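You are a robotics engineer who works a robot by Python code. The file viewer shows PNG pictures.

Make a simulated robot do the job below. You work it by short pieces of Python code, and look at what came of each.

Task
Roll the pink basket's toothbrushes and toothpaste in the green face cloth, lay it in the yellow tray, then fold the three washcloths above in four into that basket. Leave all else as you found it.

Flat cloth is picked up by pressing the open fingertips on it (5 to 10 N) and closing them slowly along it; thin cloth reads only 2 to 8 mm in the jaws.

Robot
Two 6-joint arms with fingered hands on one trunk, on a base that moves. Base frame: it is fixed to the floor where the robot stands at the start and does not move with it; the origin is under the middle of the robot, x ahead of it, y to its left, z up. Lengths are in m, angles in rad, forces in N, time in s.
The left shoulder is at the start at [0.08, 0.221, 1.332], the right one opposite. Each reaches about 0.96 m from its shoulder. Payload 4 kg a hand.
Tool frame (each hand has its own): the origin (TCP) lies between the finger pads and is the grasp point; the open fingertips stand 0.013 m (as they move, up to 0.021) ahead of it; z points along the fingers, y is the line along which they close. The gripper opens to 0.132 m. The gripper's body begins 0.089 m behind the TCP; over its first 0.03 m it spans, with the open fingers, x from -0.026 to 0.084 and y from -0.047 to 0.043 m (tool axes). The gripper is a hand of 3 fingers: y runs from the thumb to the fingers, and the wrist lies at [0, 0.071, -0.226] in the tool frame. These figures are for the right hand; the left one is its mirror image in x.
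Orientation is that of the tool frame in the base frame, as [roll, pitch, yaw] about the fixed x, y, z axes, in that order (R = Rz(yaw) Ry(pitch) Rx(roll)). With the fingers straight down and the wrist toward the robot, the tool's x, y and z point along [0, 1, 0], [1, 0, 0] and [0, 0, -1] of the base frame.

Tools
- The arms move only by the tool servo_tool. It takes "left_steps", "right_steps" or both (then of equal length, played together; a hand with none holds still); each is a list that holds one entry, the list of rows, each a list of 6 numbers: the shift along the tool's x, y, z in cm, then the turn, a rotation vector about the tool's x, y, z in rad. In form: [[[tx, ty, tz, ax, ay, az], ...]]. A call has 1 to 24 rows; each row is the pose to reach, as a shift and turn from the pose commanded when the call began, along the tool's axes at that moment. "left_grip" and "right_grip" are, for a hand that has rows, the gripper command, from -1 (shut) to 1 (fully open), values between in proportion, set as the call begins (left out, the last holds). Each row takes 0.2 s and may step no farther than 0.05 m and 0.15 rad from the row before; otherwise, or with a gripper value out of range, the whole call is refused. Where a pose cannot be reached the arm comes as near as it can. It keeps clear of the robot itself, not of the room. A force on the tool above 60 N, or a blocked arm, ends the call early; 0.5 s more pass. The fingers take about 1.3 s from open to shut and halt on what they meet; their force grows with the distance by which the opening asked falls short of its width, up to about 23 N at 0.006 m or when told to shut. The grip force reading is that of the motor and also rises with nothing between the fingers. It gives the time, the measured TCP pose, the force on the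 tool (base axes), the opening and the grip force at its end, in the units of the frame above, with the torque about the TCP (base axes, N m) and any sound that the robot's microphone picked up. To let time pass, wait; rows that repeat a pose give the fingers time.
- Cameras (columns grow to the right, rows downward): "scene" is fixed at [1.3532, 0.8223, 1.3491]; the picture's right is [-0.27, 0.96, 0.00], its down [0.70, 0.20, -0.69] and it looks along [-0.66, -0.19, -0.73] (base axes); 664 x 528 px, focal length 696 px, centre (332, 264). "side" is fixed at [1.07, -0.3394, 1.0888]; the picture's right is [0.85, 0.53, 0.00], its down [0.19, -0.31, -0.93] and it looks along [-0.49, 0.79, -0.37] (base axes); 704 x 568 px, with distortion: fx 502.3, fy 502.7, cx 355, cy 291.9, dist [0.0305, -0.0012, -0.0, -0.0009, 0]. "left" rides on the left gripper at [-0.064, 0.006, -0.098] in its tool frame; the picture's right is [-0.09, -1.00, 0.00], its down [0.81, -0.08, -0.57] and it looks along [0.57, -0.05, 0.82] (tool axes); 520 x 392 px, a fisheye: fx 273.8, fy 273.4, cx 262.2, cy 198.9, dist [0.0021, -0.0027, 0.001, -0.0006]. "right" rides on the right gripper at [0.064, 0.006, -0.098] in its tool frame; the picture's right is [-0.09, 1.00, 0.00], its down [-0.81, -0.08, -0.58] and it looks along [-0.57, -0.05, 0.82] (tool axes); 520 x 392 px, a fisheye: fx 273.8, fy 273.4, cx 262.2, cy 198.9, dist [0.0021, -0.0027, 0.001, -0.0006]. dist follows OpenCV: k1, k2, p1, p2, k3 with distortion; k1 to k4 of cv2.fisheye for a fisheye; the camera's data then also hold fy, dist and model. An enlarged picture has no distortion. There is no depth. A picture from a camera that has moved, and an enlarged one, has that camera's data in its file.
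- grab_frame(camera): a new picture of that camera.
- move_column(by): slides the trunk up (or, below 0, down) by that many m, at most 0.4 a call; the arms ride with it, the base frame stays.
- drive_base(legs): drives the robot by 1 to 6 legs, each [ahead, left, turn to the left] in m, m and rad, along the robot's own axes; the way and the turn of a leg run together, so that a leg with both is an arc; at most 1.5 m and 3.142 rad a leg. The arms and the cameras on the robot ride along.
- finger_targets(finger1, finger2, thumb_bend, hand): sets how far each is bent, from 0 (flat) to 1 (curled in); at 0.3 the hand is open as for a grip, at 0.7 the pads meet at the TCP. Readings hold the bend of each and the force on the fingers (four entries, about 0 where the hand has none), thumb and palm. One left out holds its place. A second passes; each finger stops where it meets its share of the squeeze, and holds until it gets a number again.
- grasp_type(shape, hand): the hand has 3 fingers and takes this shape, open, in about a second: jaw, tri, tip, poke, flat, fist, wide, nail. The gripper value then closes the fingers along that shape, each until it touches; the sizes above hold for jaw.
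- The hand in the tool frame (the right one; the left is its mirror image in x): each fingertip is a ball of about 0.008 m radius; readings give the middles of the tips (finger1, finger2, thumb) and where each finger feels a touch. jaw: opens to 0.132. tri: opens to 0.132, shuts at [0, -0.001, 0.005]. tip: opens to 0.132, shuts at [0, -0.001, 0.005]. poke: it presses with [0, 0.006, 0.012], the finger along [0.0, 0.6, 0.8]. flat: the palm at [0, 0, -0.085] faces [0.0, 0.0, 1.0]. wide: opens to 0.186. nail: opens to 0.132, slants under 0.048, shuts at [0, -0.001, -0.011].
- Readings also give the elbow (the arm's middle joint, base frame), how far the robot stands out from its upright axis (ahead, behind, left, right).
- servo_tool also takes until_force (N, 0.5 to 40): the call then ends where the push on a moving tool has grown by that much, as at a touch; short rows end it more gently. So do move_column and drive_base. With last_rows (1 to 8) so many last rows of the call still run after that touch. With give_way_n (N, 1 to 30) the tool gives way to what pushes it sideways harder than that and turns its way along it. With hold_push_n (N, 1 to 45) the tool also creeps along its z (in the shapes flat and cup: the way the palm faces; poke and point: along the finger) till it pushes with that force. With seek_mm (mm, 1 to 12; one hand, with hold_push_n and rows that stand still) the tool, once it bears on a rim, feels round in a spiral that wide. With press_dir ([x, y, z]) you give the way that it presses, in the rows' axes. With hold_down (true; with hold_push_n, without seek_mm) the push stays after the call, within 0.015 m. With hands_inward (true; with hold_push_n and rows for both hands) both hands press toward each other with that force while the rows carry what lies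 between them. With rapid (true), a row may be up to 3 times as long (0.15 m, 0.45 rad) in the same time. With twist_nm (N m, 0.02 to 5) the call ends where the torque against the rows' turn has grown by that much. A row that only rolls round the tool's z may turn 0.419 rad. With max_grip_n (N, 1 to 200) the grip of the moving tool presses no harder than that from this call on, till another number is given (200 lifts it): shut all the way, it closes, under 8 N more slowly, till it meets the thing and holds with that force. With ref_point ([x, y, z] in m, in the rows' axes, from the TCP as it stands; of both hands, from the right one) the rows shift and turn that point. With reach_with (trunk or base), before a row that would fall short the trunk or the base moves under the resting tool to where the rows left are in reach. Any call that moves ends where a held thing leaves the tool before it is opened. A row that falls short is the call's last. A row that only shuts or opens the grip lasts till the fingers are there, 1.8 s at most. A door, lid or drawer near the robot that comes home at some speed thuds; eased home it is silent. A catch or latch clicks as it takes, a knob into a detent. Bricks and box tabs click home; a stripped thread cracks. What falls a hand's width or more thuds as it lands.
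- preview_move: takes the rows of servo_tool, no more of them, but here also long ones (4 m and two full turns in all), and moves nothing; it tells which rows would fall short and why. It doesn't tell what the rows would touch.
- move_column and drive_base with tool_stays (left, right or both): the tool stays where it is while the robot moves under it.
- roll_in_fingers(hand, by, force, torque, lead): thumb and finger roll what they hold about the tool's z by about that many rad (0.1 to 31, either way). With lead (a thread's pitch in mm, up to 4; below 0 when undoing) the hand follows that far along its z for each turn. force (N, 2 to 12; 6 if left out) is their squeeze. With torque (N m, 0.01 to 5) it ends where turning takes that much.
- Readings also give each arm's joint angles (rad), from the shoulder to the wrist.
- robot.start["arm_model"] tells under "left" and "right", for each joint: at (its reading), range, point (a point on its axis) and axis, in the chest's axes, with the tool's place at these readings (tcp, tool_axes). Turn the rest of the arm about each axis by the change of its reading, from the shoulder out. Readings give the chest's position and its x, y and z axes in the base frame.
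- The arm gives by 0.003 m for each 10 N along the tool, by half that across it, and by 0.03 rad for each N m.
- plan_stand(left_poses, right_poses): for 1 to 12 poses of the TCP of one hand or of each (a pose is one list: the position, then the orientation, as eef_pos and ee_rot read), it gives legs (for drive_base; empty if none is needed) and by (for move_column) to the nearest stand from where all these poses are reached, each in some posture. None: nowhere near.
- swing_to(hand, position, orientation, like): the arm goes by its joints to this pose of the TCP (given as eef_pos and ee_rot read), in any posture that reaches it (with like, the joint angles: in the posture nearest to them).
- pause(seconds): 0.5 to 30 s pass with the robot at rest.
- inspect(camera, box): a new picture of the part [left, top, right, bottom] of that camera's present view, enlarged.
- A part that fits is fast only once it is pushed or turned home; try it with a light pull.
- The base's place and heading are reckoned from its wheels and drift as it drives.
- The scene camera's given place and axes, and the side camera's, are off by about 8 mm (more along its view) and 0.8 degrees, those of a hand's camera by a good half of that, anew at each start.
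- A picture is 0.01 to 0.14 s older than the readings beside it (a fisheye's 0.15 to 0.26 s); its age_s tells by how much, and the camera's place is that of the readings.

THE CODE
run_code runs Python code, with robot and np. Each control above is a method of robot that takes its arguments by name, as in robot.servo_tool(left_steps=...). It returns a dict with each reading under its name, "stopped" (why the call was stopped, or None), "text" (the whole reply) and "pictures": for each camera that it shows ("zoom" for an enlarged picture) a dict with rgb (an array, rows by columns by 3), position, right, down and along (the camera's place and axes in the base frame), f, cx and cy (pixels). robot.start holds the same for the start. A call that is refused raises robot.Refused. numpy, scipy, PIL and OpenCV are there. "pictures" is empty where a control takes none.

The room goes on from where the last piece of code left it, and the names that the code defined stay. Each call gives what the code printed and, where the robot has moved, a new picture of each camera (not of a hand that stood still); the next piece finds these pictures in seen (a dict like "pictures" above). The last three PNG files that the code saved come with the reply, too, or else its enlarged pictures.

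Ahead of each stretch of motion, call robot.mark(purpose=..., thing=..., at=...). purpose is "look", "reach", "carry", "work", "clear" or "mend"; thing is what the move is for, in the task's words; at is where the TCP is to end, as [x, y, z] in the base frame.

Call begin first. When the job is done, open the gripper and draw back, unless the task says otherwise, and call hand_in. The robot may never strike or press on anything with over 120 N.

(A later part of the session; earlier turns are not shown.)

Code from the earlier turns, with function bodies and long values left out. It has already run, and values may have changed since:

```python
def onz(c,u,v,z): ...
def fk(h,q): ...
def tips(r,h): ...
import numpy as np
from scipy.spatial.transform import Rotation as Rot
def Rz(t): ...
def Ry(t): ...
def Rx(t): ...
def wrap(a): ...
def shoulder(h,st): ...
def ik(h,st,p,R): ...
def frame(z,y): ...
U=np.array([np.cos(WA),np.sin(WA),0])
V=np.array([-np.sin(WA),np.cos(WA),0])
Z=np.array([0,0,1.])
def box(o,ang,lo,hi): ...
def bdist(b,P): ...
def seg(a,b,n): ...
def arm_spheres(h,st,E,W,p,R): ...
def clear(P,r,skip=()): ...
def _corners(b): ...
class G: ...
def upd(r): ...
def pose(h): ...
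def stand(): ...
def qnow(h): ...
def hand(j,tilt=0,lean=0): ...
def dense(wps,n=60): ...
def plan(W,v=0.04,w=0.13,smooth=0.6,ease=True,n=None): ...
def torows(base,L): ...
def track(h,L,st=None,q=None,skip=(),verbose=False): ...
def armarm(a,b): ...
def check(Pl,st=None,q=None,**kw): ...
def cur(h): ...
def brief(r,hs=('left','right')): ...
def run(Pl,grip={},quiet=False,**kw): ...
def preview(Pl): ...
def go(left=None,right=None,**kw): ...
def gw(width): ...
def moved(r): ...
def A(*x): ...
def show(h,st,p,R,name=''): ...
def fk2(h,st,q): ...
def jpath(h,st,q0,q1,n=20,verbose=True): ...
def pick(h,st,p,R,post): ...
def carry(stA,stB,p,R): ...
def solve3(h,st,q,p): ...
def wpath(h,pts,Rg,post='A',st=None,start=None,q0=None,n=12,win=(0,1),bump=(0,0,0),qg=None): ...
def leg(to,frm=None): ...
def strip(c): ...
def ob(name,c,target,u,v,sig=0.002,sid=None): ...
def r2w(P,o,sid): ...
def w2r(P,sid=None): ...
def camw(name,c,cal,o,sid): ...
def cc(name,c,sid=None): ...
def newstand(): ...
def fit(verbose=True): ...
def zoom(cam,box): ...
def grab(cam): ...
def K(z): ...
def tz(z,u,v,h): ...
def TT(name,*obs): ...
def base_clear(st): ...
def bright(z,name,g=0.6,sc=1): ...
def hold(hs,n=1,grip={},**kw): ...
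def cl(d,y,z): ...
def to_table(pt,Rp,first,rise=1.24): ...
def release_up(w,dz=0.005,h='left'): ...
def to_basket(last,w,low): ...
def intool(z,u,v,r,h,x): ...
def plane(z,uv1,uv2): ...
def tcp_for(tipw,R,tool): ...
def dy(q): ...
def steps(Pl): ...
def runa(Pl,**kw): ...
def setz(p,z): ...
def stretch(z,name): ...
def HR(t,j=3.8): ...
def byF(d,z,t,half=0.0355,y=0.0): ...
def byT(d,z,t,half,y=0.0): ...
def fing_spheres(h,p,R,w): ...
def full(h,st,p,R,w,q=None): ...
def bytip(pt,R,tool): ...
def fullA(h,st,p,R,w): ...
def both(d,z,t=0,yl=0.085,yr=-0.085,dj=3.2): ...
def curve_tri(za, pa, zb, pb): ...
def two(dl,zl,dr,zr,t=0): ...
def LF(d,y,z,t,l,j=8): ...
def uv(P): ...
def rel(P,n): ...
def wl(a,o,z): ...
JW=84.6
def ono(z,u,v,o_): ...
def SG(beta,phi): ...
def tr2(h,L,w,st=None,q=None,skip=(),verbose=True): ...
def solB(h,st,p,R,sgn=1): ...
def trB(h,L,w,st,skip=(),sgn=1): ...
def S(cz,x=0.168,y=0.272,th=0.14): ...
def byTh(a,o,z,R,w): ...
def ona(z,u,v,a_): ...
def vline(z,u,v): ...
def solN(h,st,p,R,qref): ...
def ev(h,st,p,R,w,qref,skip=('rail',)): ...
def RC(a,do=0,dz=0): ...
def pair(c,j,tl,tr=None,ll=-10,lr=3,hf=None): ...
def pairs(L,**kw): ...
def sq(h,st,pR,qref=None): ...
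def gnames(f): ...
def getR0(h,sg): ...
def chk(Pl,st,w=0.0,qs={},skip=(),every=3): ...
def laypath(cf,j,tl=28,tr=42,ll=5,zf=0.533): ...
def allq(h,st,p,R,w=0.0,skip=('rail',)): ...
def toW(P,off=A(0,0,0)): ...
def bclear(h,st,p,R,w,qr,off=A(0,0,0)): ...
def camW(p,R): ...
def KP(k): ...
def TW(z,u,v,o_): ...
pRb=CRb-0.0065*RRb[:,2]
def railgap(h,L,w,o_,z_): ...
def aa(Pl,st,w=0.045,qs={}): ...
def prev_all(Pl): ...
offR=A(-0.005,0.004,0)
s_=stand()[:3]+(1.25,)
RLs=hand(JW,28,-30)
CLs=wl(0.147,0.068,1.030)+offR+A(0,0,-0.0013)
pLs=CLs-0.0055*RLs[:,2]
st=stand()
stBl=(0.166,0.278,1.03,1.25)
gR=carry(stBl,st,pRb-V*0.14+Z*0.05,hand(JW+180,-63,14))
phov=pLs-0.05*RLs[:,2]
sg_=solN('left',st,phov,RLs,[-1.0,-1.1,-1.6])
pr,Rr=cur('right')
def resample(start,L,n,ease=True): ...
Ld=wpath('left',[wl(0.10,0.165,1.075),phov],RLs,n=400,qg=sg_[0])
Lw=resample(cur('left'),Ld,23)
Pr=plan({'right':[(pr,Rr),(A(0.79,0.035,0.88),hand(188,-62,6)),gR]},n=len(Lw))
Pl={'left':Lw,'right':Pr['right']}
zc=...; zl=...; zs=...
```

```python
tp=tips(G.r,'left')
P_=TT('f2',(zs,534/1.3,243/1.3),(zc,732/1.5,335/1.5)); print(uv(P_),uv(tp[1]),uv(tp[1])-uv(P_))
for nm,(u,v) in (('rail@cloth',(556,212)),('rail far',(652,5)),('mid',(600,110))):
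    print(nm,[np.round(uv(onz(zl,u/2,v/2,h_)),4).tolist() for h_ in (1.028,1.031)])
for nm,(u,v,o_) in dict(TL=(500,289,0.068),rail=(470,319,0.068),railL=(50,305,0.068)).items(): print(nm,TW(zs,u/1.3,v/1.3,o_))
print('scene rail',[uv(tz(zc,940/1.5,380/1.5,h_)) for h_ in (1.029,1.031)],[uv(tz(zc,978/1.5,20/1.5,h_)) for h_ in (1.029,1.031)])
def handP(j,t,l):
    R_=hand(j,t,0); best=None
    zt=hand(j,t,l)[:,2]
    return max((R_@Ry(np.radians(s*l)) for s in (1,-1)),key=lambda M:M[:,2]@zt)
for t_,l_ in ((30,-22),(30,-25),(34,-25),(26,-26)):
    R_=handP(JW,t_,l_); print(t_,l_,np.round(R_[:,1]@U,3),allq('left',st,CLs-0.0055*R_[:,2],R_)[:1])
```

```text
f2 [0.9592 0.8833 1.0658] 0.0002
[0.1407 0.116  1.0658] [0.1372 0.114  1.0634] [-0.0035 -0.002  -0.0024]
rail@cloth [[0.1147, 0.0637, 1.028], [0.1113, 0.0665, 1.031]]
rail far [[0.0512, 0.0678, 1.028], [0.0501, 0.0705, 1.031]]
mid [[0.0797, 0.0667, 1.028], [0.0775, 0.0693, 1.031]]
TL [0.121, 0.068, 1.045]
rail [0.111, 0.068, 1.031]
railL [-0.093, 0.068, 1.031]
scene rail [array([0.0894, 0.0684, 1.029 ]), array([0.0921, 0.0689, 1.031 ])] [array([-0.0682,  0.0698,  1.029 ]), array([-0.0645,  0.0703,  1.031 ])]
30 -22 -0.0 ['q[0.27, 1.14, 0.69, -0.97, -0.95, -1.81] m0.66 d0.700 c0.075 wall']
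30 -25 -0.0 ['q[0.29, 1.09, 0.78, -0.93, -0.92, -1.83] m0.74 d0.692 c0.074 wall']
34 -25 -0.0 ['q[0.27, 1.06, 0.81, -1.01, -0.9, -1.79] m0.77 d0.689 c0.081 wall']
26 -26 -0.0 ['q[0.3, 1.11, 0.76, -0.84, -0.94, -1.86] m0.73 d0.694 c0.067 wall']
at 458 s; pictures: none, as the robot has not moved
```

```python
RLs=handP(JW,30,-23)
CLs=wl(0.146,0.066,1.0287); pLs=CLs-0.0045*RLs[:,2]
Pl=go(left=[(pLs-0.022*RLs[:,2],RLs),(pLs,RLs)],v=0.012)
chk(Pl,st,w=0.045,skip=('rail',)); print(railgap('left',Pl['left'],0.045,0.066,1.0287))
robot.mark(purpose='reach',thing='orange washcloth',at=[float(x) for x in pLs])
if prev_all(Pl):
    run(Pl)
    hold('left',3,grip={'left':-1},max_grip_n=4)
    print(G.r['left_fingertips']); print(np.round([uv(t) for t in tips(G.r,'left')],4))
    zs=zoom('side',(580,70,704,215)); bright(zs,'b_side.png',0.6,1.3)
    zc=zoom('scene',(540,120,664,330)); bright(zc,'b_scene.png',0.6,1.5)
    zl=grab('left'); bright(zl,'b_left.png',0.55,2)
```

```text
left 6 rows; unreachable [] margin 0.64 jump 0.07 reach 0.701 arm 0.076 wall@5 fing 0.028 wall@5 q [0.27, 1.14, 0.0, 0.68, -0.98, -0.93, -1.79]
[0.026, 0.02, 0.013, 0.009, 0.009, 0.009]
every row is in reach
  left miss [-0.0003  0.0016  0.0031] 0.003
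t 460.0 stopped: None chest [0.1687, 0.2801, 1.2499]
  left [0.9669, 0.9323, 1.0354] F [-0.9, -0.5, -0.8] w 0.0447 g 0.1 q [0.278, 1.136, 0.0, 0.709, -0.965, -0.939, -1.808]
  | left joints allow a turn about the tool's z of: [0.698, -0.349]
  | stops so far: 1
  left miss [-0.0006 -0.0002  0.0025] 0.003
t 462.0 stopped: None chest [0.1686, 0.2798, 1.2499]
  left [0.9666, 0.9305, 1.0348] F [-0.8, -0.9, 0.3] w 0.0128 g 3.7 q [0.276, 1.138, 0.0, 0.705, -0.965, -0.939, -1.808]
  | left joints allow a turn about the tool's z of: [0.698, -0.349]
  | stops so far: 1
[[-0.0126, 0.0169, 0.0056], [0.0117, 0.0174, 0.0064], [-0.0003, -0.0173, 0.0058]]
[[0.1342 0.0778 1.0176]
 [0.1569 0.0827 1.0249]
 [0.1456 0.0506 1.0388]]
at 462 s; pictures: scene, left, side, b_side.png, b_scene.png, b_left.png
```

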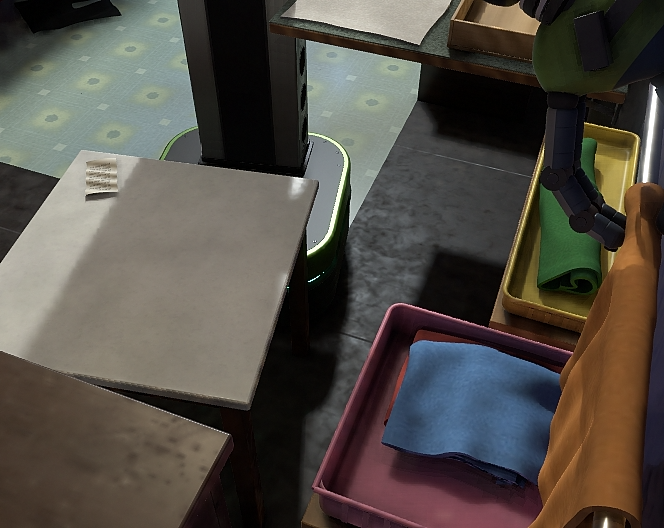

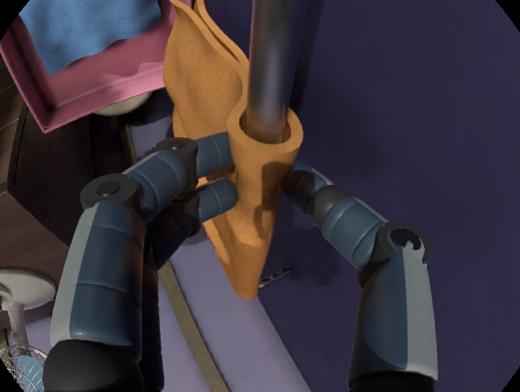

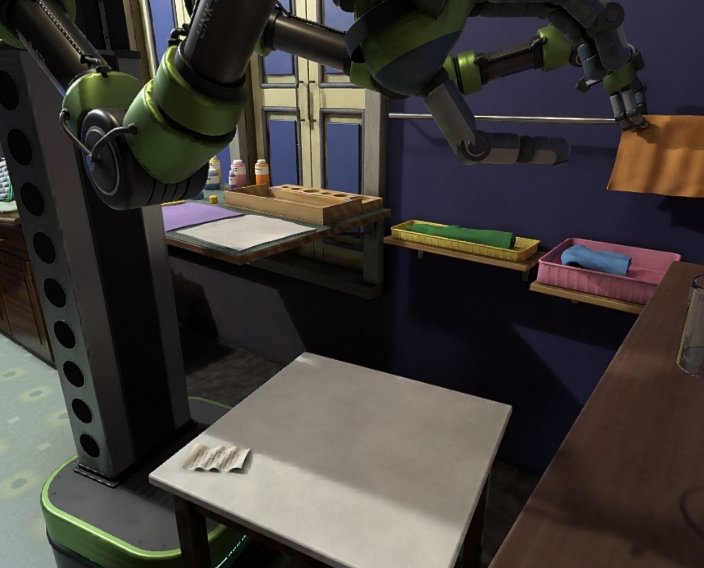

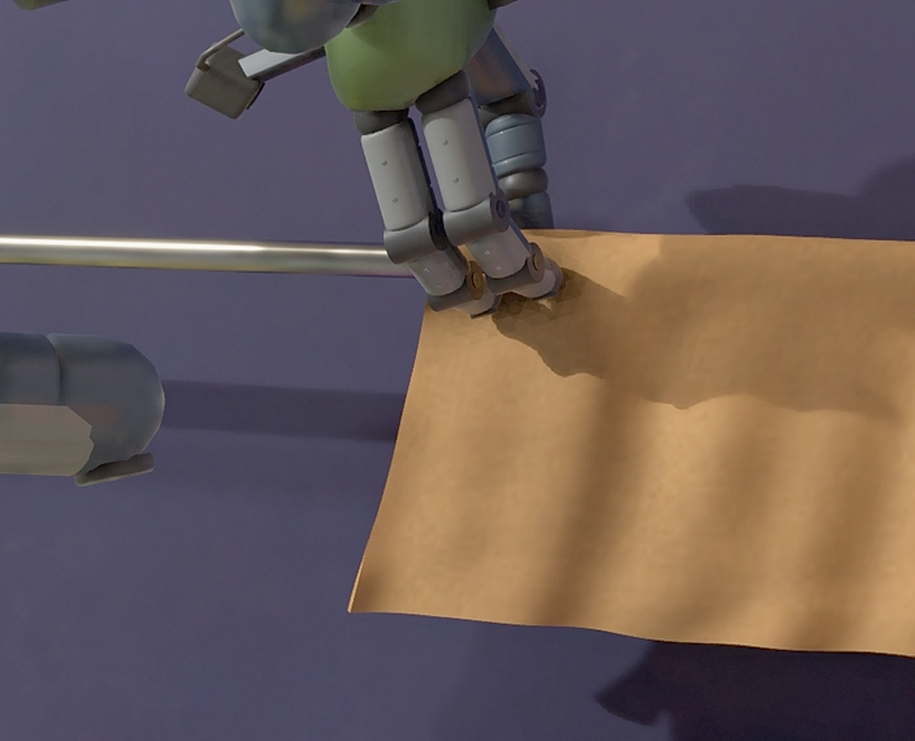

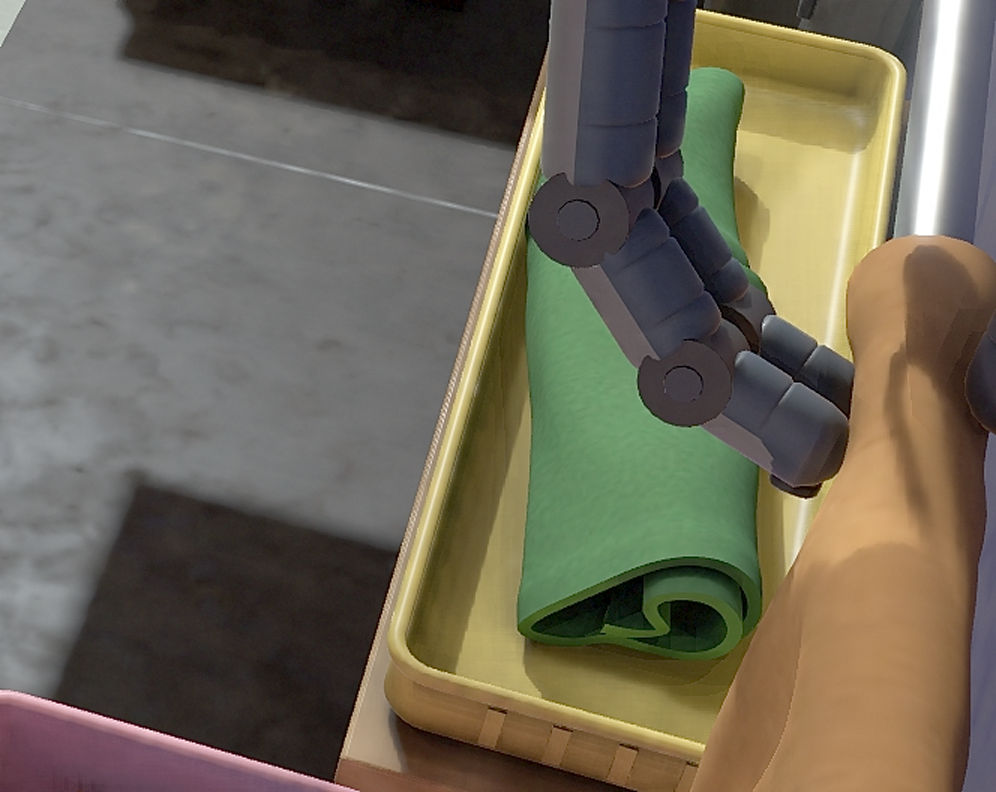

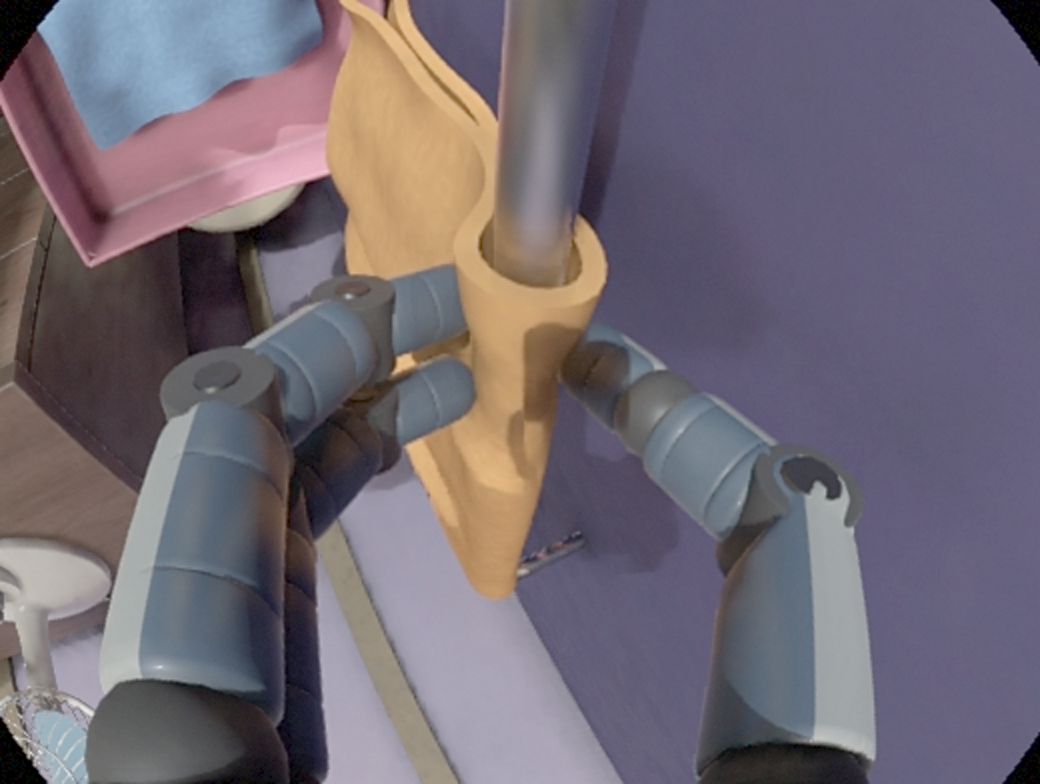

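```python
pl,Rl=cur('left')
pe=pl-U*0.282-V*0.002+Z*0.0015
Pl=go(left=[(pe,Rl)],v=0.019)
chk(Pl,st,w=0.013,skip=('rail',))
robot.mark(purpose='carry',thing='orange washcloth',at=[float(x) for x in pe])
if prev_all(Pl):
    run(Pl)
    print(G.r['left_fingertips']); print(np.round([uv(t) for t in tips(G.r,'left')],4))
    zs=zoom('side',(460,70,640,215)); bright(zs,'b_side.png',0.6,1.3)
    zc=zoom('scene',(540,20,664,330)); bright(zc,'b_scene.png',0.6,1.5)
    zl=grab('left'); bright(zl,'b_left.png',0.55,2)
```

```text
left 17 rows; unreachable [] margin 0.54 jump 0.08 reach 0.693 arm 0.076 wall@0 fing 0.038 wall@0 q [0.56, 0.51, 0.0, 1.93, -0.49, -1.24, -2.46]
every row is in reach
  left miss [ 0.0001 -0.0018  0.0015] 0.007
t 465.9 stopped: None chest [0.1682, 0.2796, 1.2499]
  left [0.6864, 0.9534, 1.0353] F [2.3, -2.4, 0.5] w 0.012 g 4.0 q [0.56, 0.513, 0.0, 1.939, -0.485, -1.243, -2.466]
  | left joints allow a turn about the tool's z of: [0.349, -1.222]
  | stops so far: 1
[[-0.0126, 0.0169, 0.0056], [0.0117, 0.0161, 0.0052], [-0.0004, -0.0155, 0.0052]]
[[-0.1469  0.0813  1.0181]
 [-0.1247  0.0857  1.027 ]
 [-0.1357  0.056   1.0389]]
at 466 s; pictures: scene, left, side, b_side.png, b_scene.png, b_left.png
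```

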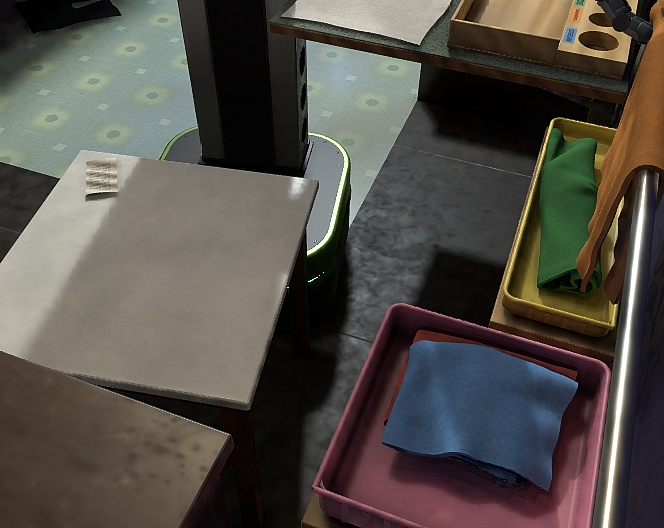

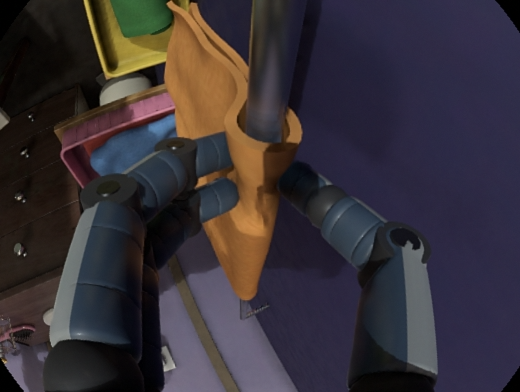

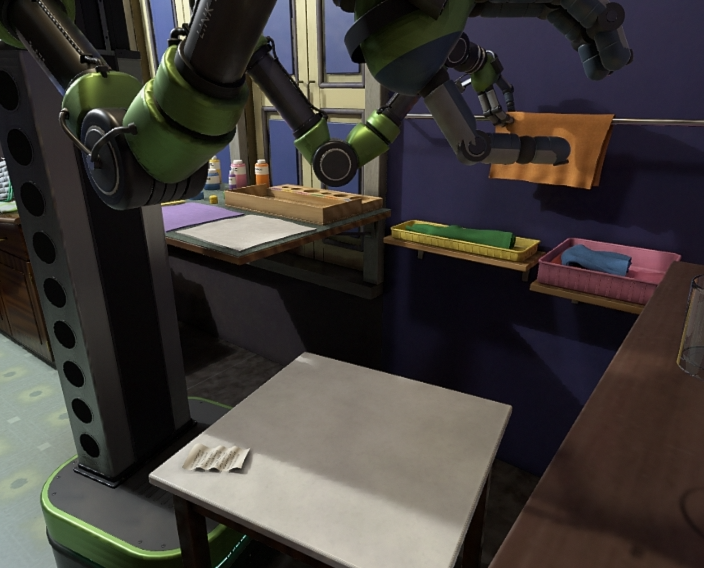

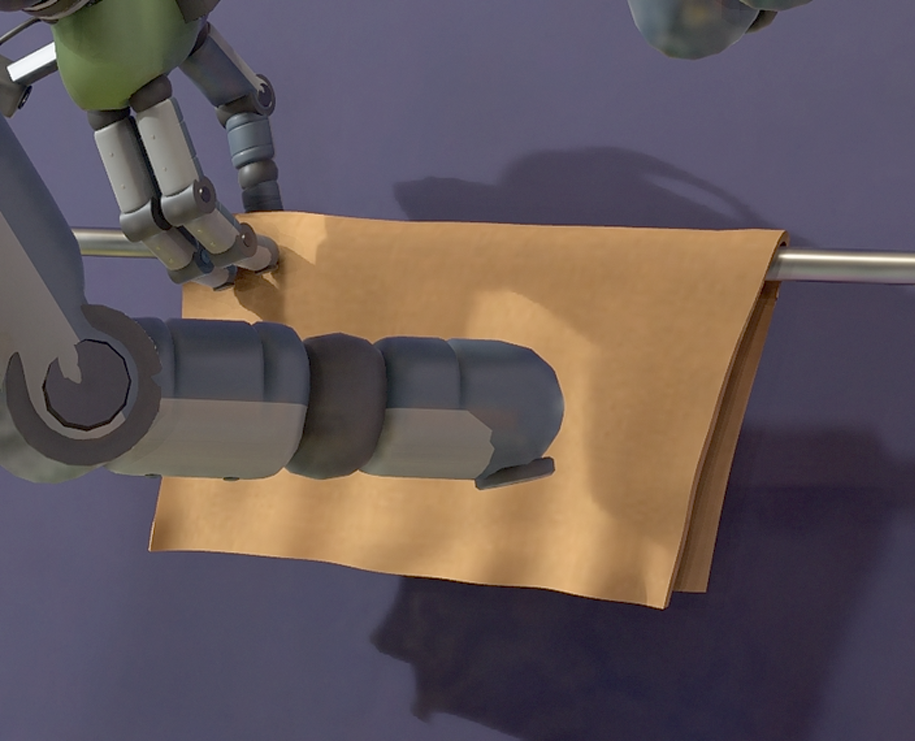

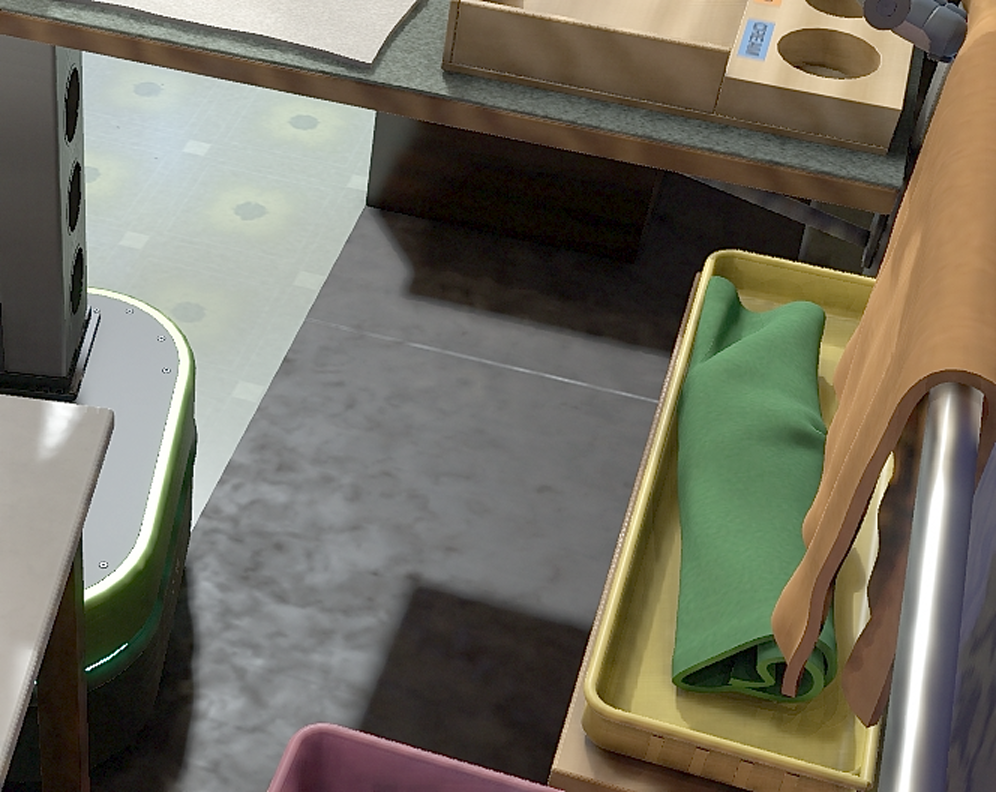

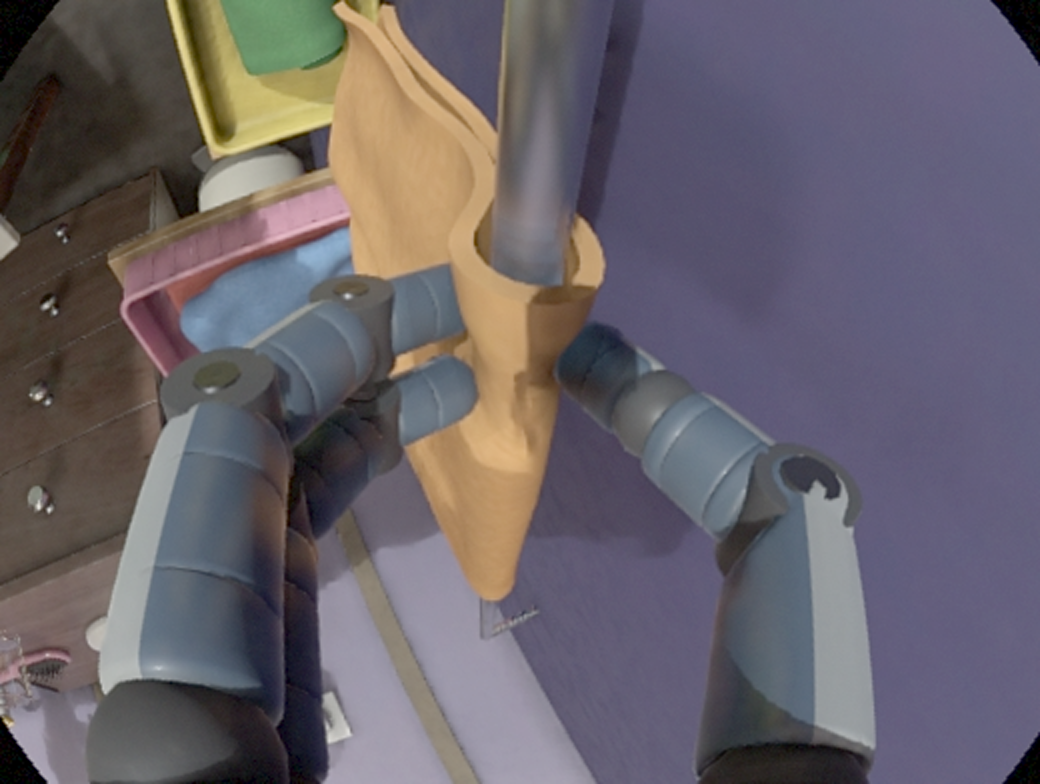

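```python
st=stand(); pl,Rl=pose('left'); pr,Rr=pose('right')
qL=qnow('left')[4:]
for t_ in np.linspace(st[2],1.03,7):
    s_=st[:2]+(t_,st[3]); P2={'left':[(pl,Rl)],'right':[carry(st,s_,pr,Rr)]}
    s=solN('left',s_,pl,Rl,qL); qL=s[0][4:]
    Pa,ra=arm_spheres('left',s_,s[2],s[3],pl,Rl)
    print(round(t_,2),np.round(s[0],2),round(float(s[1]),2),clear(Pa,ra,skip=('rail',)),aa(P2,s_,qs={'left':qL})[0],uv(P2['right'][0][0]))
for nm,(u,v,o_) in dict(TR=(785,231,0.068),FL=(150,549,0.075),FR=(666,607,0.088),BR=(706,591,0.055)).items(): print(nm,TW(zs,u/1.3,v/1.3,o_))
print(uv(TT('FR',(zs,666/1.3,607/1.3),(zc,789/1.5,695/1.5))),uv(TT('BR',(zs,706/1.3,591/1.3),(zc,872/1.5,724/1.5))))
```

```text
0.12 [ 0.56  0.5   0.    1.94 -0.49 -1.24 -2.46] 0.54 (np.float64(0.08002580777290368), 'wall') [(0.332, 0, 0)] [0.2567 0.9459 1.0823]
0.27 [ 0.35  0.55  0.    1.85 -0.55 -1.22 -2.41] 0.59 (np.float64(0.08002580777290368), 'wall') [(0.332, 0, 0)] [0.2703 0.816  1.0823]
0.42 [ 0.16  0.61  0.    1.74 -0.6  -1.19 -2.35] 0.65 (np.float64(0.08002580777290368), 'wall') [(0.332, 0, 0)] [0.2641 0.6854 1.0823]
0.57 [-0.02  0.68  0.    1.6  -0.64 -1.15 -2.29] 0.71 (np.float64(0.08002580777290368), 'wall') [(0.332, 0, 0)] [0.2382 0.5573 1.0823]
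0.73 [-0.19  0.76  0.    1.45 -0.67 -1.09 -2.23] 0.77 (np.float64(0.08002580777290368), 'wall') [(0.326, 8, 8)] [0.1932 0.4347 1.0823]
0.88 [-0.34  0.85  0.    1.27 -0.71 -1.03 -2.16] 0.84 (np.float64(0.08002580777290368), 'wall') [(0.232, 19, 23)] [0.1302 0.3202 1.0823]
1.03 [-0.49  0.96  0.    1.05 -0.75 -0.94 -2.08] 0.92 (np.float64(0.08002580777290368), 'wall') [(0.135, 19, 23)] [0.0505 0.2166 1.0823]
TR [0.1, 0.068, 1.044]
FL [-0.165, 0.075, 0.887]
FR [0.083, 0.088, 0.887]
BR [0.091, 0.055, 0.891]
FR [0.9024 0.9274 0.8857] 0.0005
BR [0.9139 0.9534 0.8908] 0.0013
[0.08   0.0774 0.8857] [0.089  0.0504 0.8908]
at 466 s; pictures: none, as the robot has not moved
```

```python
robot.mark(purpose='reach',thing='orange washcloth',at=[float(x) for x in pRb])
hold('left',2,grip={'left':gw(0.07)},max_grip_n=200)
moved(robot.drive_base(legs=[[0,0,1.03-stand()[2]]],tool_stays='left')); newstand()
print(G.r['text'][-400:])
print(stand(),base_clear(stand())); print(np.round([uv(t) for t in tips(G.r,'left')],4)); print(np.round([uv(t) for t in tips(G.r,'right')],4))
zl=grab('left'); bright(zl,'b_left.png',0.55,2); zr=grab('right'); bright(zr,'b_right.png',0.55,2)
zs=zoom('side',(440,40,660,215)); bright(zs,'b_side.png',0.6,1.4)
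```

```text
left miss [-0.0007  0.0005  0.0031] 0.005
t 467.9 stopped: None chest [0.1668, 0.2794, 1.2502]
  left [0.6856, 0.9557, 1.0369] F [-0.7, 0.1, -0.3] w 0.0702 g 0.1 q [0.562, 0.517, 0.0, 1.932, -0.487, -1.241, -2.464]
  | left joints allow a turn about the tool's z of: [0.349, -1.222]
  | stops so far: 1
t 475.7 stopped: None chest [0.1685, 0.2807, 1.2493]
  left [0.6894, 0.9544, 1.0348] F [0.1, 0.1, 0.0] w 0.0702 g 0.1 q [-0.494, 0.974, 0.0, 1.035, -0.766, -0.942, -2.072]
  right [0.8592, 0.7918, 1.0817] F [-0.7, -0.6, 0.5] w 0.045 g 0.0 q [0.258, 0.826, 0.0, 1.555, 0.094, -1.915, -0.7]
  | stops so far: 1
[0.1664, 0.2786, 1.02]
-0.0317, 0.0043]]
right_joint angles: [0.258, 0.826, 0.0, 1.555, 0.094, -1.915, -0.7]
right_elbow: [0.6114, 0.4415, 1.0252]
trunk travel left (down, up): [-0.503, 0.337]
robot x, y, heading: [0.1664, 0.2786, 1.02]
stands out: [0.902, 0.29, 0.316, 0.414]
chest position: [0.1685, 0.2807, 1.2493]
chest axes: [[0.5188, 0.8549, -0.0039], [-0.8549, 0.5188, 0.0013], [0.0032, 0.0026, 1.0]]
stops so far: 1
(0.1685, 0.2807, 1.02, 1.2493) (0.011, 0.139)
[[-0.1436  0.1027  1.0051]
 [-0.1208  0.1077  1.0134]
 [-0.1326  0.0307  1.0541]]
[[0.0319 0.1983 1.1039]
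 [0.0557 0.199  1.1081]
 [0.057  0.227  1.0524]]
at 476 s; pictures: scene, right, left, side, b_left.png, b_right.png, b_side.png
```

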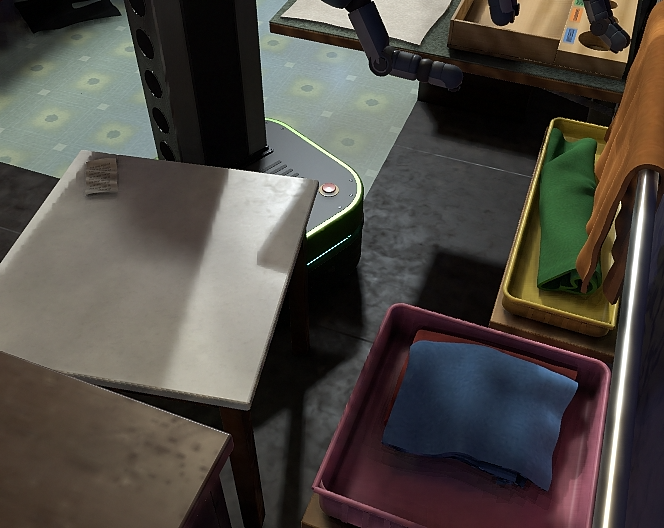

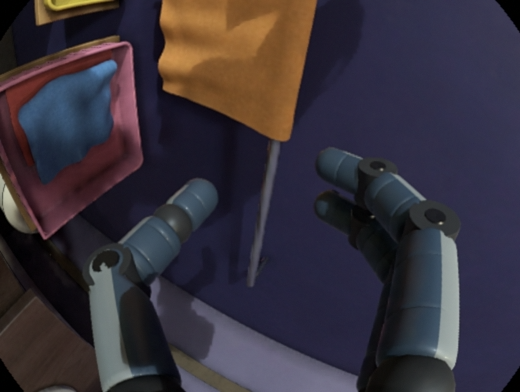

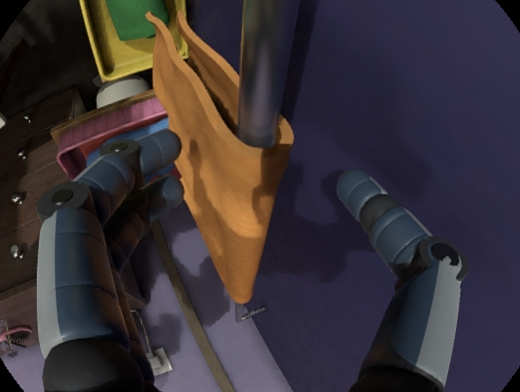

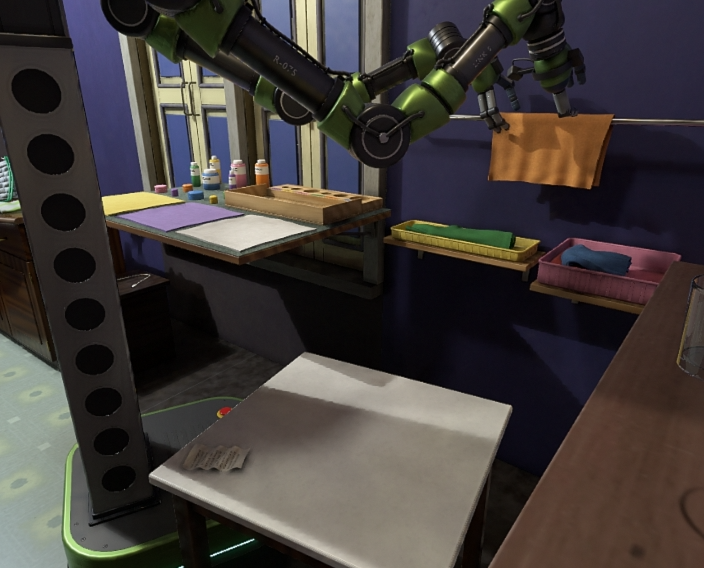

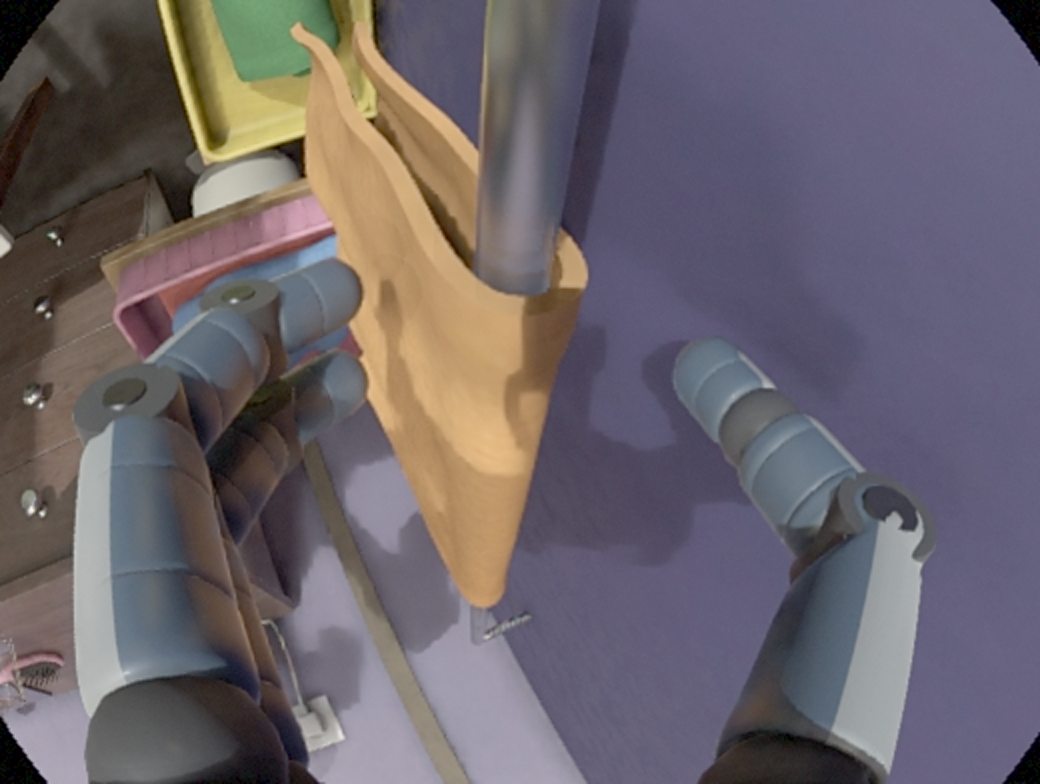

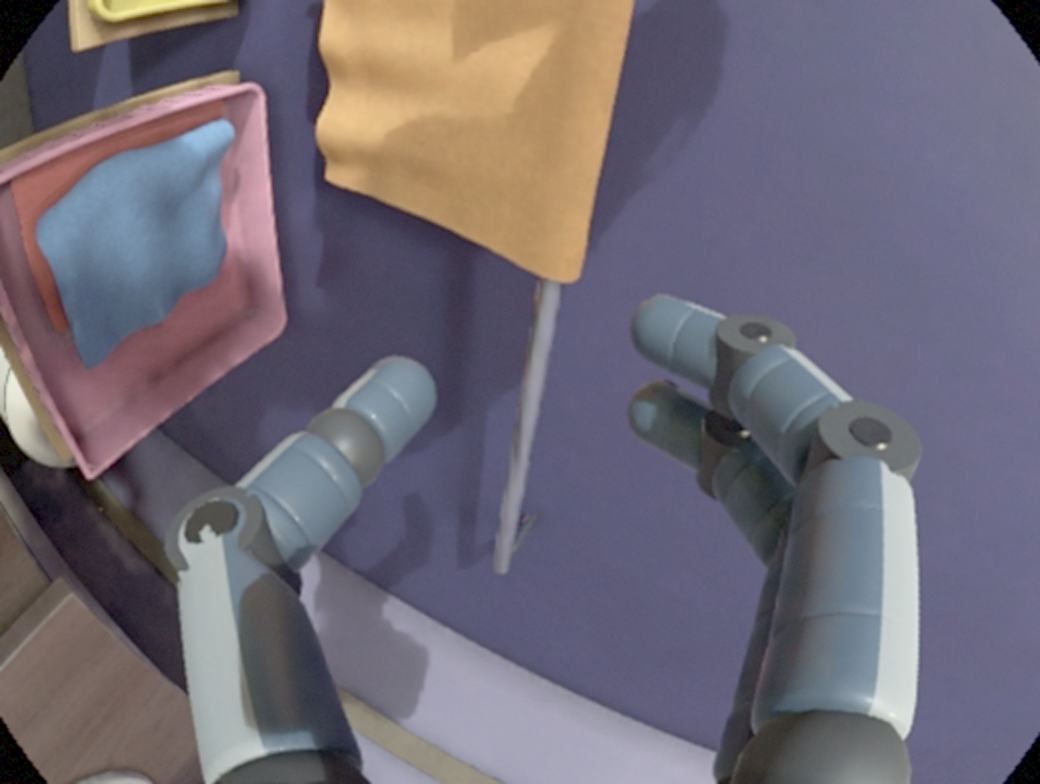

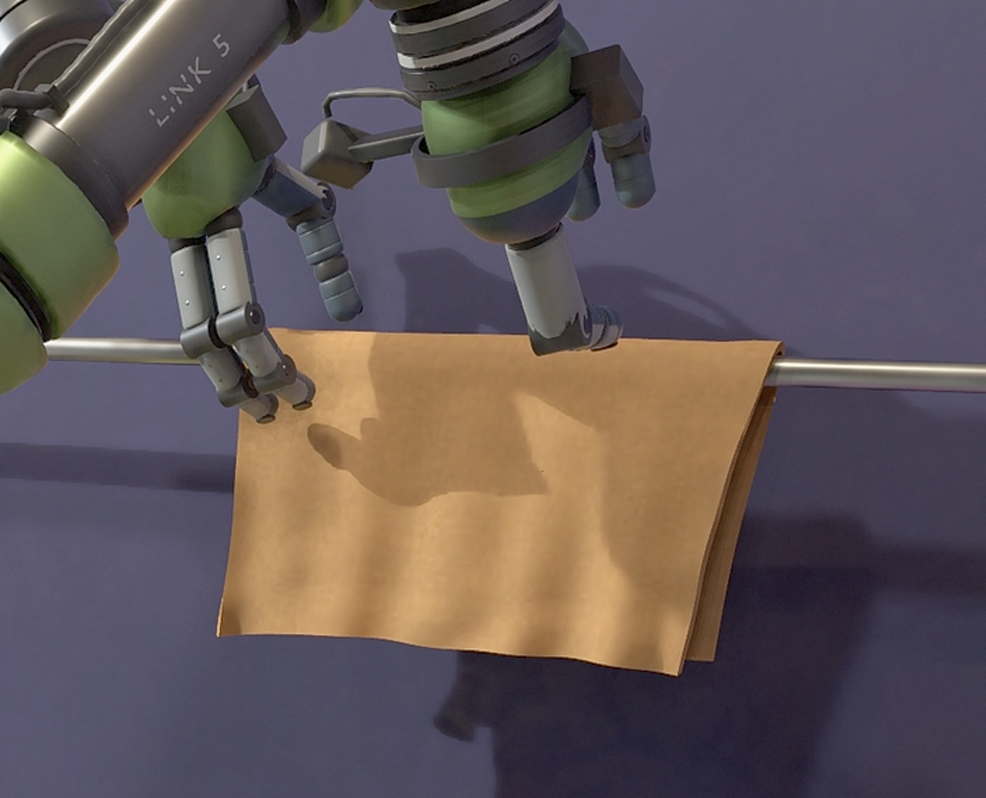

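```python
G.cmd={}
zc=zoom('scene',(400,0,520,100)); bright(zc,'b_scene.png',0.6,1.2)
for nm,(u,v,o_) in dict(TL=(270,328,0.068),TR=(780,342,0.068),FL=(218,635,0.082),FR=(680,674,0.08),BR=(713,660,0.05)).items(): print(nm,TW(zs,u/1.4,v/1.4,o_))
for nm,(u,v) in dict(FL=(297,30),BL=(362,27)).items(): print(nm,[np.round(uv(onz(zl,u/2,v/2,h_)),3).tolist() for h_ in (0.88,0.89,0.90)])
for nm,z_,(u,v) in (('Lcam rail',zl,(517,250)),('Lcam rail',zl,(540,20)),('Rcam rail',zr,(547,290)),('Rcam rail',zr,(530,400))):
    print(nm,[np.round(uv(onz(z_,u/2,v/2,h_)),4).tolist() for h_ in (1.027,1.031)])
st=stand()
for t_,l_ in ((36,-16),(34,-18),(38,-15)):
    R_=handP(JW,t_,l_); print('L',t_,l_,allq('left',st,wl(-0.132,0.0715,1.0285)-0.0065*R_[:,2],R_)[:1])
for t_,l_ in ((52,14),(52,16),(50,17),(54,15)):
    R_=handP(JW+180,-t_,l_); print('R',t_,l_,allq('right',st,wl(0.055,0.069,1.028)-0.0065*R_[:,2],R_)[:1])
```

```text
TL [-0.157, 0.068, 1.045]
TR [0.098, 0.068, 1.044]
FL [-0.164, 0.082, 0.881]
FR [0.082, 0.08, 0.886]
BR [0.09, 0.05, 0.89]
FL [[-0.163, 0.084, 0.88], [-0.166, 0.085, 0.89], [-0.17, 0.086, 0.9]]
BL [[-0.158, 0.059, 0.88], [-0.162, 0.061, 0.89], [-0.165, 0.064, 0.9]]
Lcam rail [[-0.1648, 0.0706, 1.027], [-0.1691, 0.0731, 1.031]]
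Lcam rail [[-0.2074, 0.0708, 1.027], [-0.2089, 0.0733, 1.031]]
Rcam rail [[0.121, 0.0638, 1.027], [0.1144, 0.0746, 1.031]]
Rcam rail [[0.2015, 0.0615, 1.027], [0.1913, 0.0724, 1.031]]
L 36 -16 ['q[-0.54, 0.98, 0.98, -0.98, -0.97, -2.01] m0.94 d0.669 c0.095 wall']
L 34 -18 ['q[-0.52, 0.98, 1.0, -0.91, -0.97, -2.03] m0.97 d0.666 c0.091 wall']
L 38 -15 ['q[-0.55, 0.98, 0.97, -1.03, -0.97, -1.98] m0.93 d0.670 c0.099 wall']
R 52 14 ['q[0.07, 1.26, 0.57, -0.07, -1.57, -0.36] m0.44 d0.709 c0.108 wall']
R 52 16 ['q[0.06, 1.24, 0.61, -0.09, -1.58, -0.32] m0.43 d0.707 c0.105 wall']
R 50 17 ['q[0.05, 1.28, 0.53, -0.13, -1.57, -0.31] m0.43 d0.712 c0.102 wall']
R 54 15 ['q[0.07, 1.21, 0.66, -0.06, -1.58, -0.34] m0.43 d0.702 c0.108 wall']
at 476 s; pictures: b_scene.png
```

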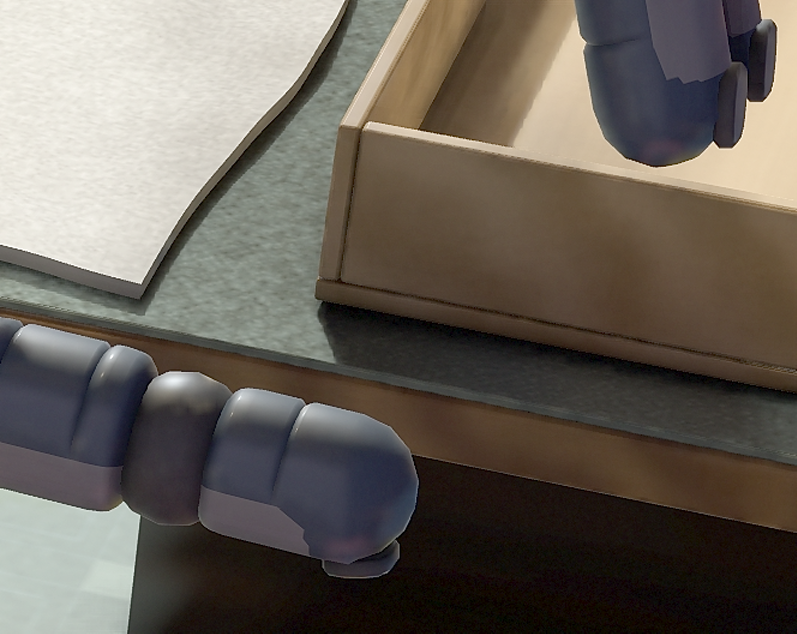

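```python
tp=tips(G.r,'right')
P1=TT('thumb',(zs,601/1.4,326/1.4),(zc,345/1.2,486/1.2)); P2=TT('f2',(zs,634/1.4,188/1.4),(zc,648/1.2,100/1.2))
print(uv(tp[2])-uv(P1),uv(tp[1])-uv(P2))
dR=((uv(tp[2])-uv(P1))+(uv(tp[1])-uv(P2)))/2
oRr=0.069+(dR[1]-0.0008); print(oRr)
RLo=handP(JW,36,-17); RRo=handP(JW+180,-53,14)
pLo=wl(-0.131,0.0715,1.0285)-0.0065*RLo[:,2]; pRo=wl(0.052,oRr,1.028)-0.0065*RRo[:,2]
Pr=plan({'right':[cur('right'),(pRo-0.055*RRo[:,2],handP(JW+180,-55,13)),(pRo-0.025*RRo[:,2],RRo),(pRo,RRo)]},v=0.018)
Pq=plan({'left':[cur('left'),(pLo,RLo)]},n=len(Pr['right']))
Pl={'left':Pq['left'],'right':Pr['right']}
print(steps(Pl)); chk(Pl,st,w=0.045,skip=('rail',)); o_,_=aa(Pl,st); print(min(o_))
print(railgap('left',Pl['left'],0.045,0.0715,1.0285),railgap('right',Pl['right'],0.045,oRr,1.028))
if min(x[0] for x in o_)>0.012 and prev_all(Pl):
    robot.mark(purpose='reach',thing='orange washcloth',at=[float(x) for x in pRo])
    run(Pl,grip={'left':gw(0.045)})
    zs=zoom('side',(460,60,640,210)); bright(zs,'b_side.png',0.6,1.2)
    zl=grab('left'); bright(zl,'b_left.png',0.6,2); zr=grab('right'); bright(zr,'b_right.png',0.6,2)
```

```text
thumb [0.8663 0.7828 1.0548] 0.0008
f2 [0.867  0.8101 1.1102] 0.0001
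[-0.0007  0.0023 -0.0024] [-0.0001  0.0015 -0.0021]
0.07010000000000001
[np.float64(0.016261060263602), 0.04273663344602069]
left 11 rows; unreachable [] margin 0.93 jump 0.02 reach 0.667 arm 0.080 wall@0 fing 0.031 wall@0 q [-0.53, 0.97, 0.0, 0.99, -0.96, -0.96, -2.01]
right 11 rows; unreachable [] margin 0.10 jump 0.07 reach 0.704 arm 0.110 wall@10 fing 0.042 wall@10 q [0.07, 1.22, 0.0, 0.65, -0.06, -1.59, -0.35]
(0.037, 19, 14)
[0.005, 0.005, 0.006, 0.006, 0.007, 0.007, 0.007, 0.008, 0.008, 0.008, 0.009] [0.118, 0.103, 0.088, 0.073, 0.059, 0.047, 0.035, 0.022, 0.012, 0.009, 0.009]
every row is in reach
  left miss [-0.0022  0.0004  0.0014] 0.006
  right miss [-0.0018 -0.0005  0.0015] 0.002
t 479.2 stopped: None chest [0.1685, 0.2812, 1.2493]
  left [0.6884, 0.9501, 1.0349] F [0.6, 0.4, 0.3] w 0.0458 g 0.1 q [-0.539, 0.979, 0.0, 0.993, -0.962, -0.962, -2.007]
  right [0.8713, 0.932, 1.0333] F [-0.1, 0.8, -0.2] w 0.045 g 0.1 q [0.075, 1.213, 0.0, 0.672, -0.056, -1.604, -0.358]
  | left joints allow a turn about the tool's z of: [0.698, -0.873]
  | right joints allow a turn about the tool's z of: [3.316, -2.443]
  | stops so far: 1
at 479 s; pictures: scene, right, left, side, b_side.png, b_left.png, b_right.png
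```

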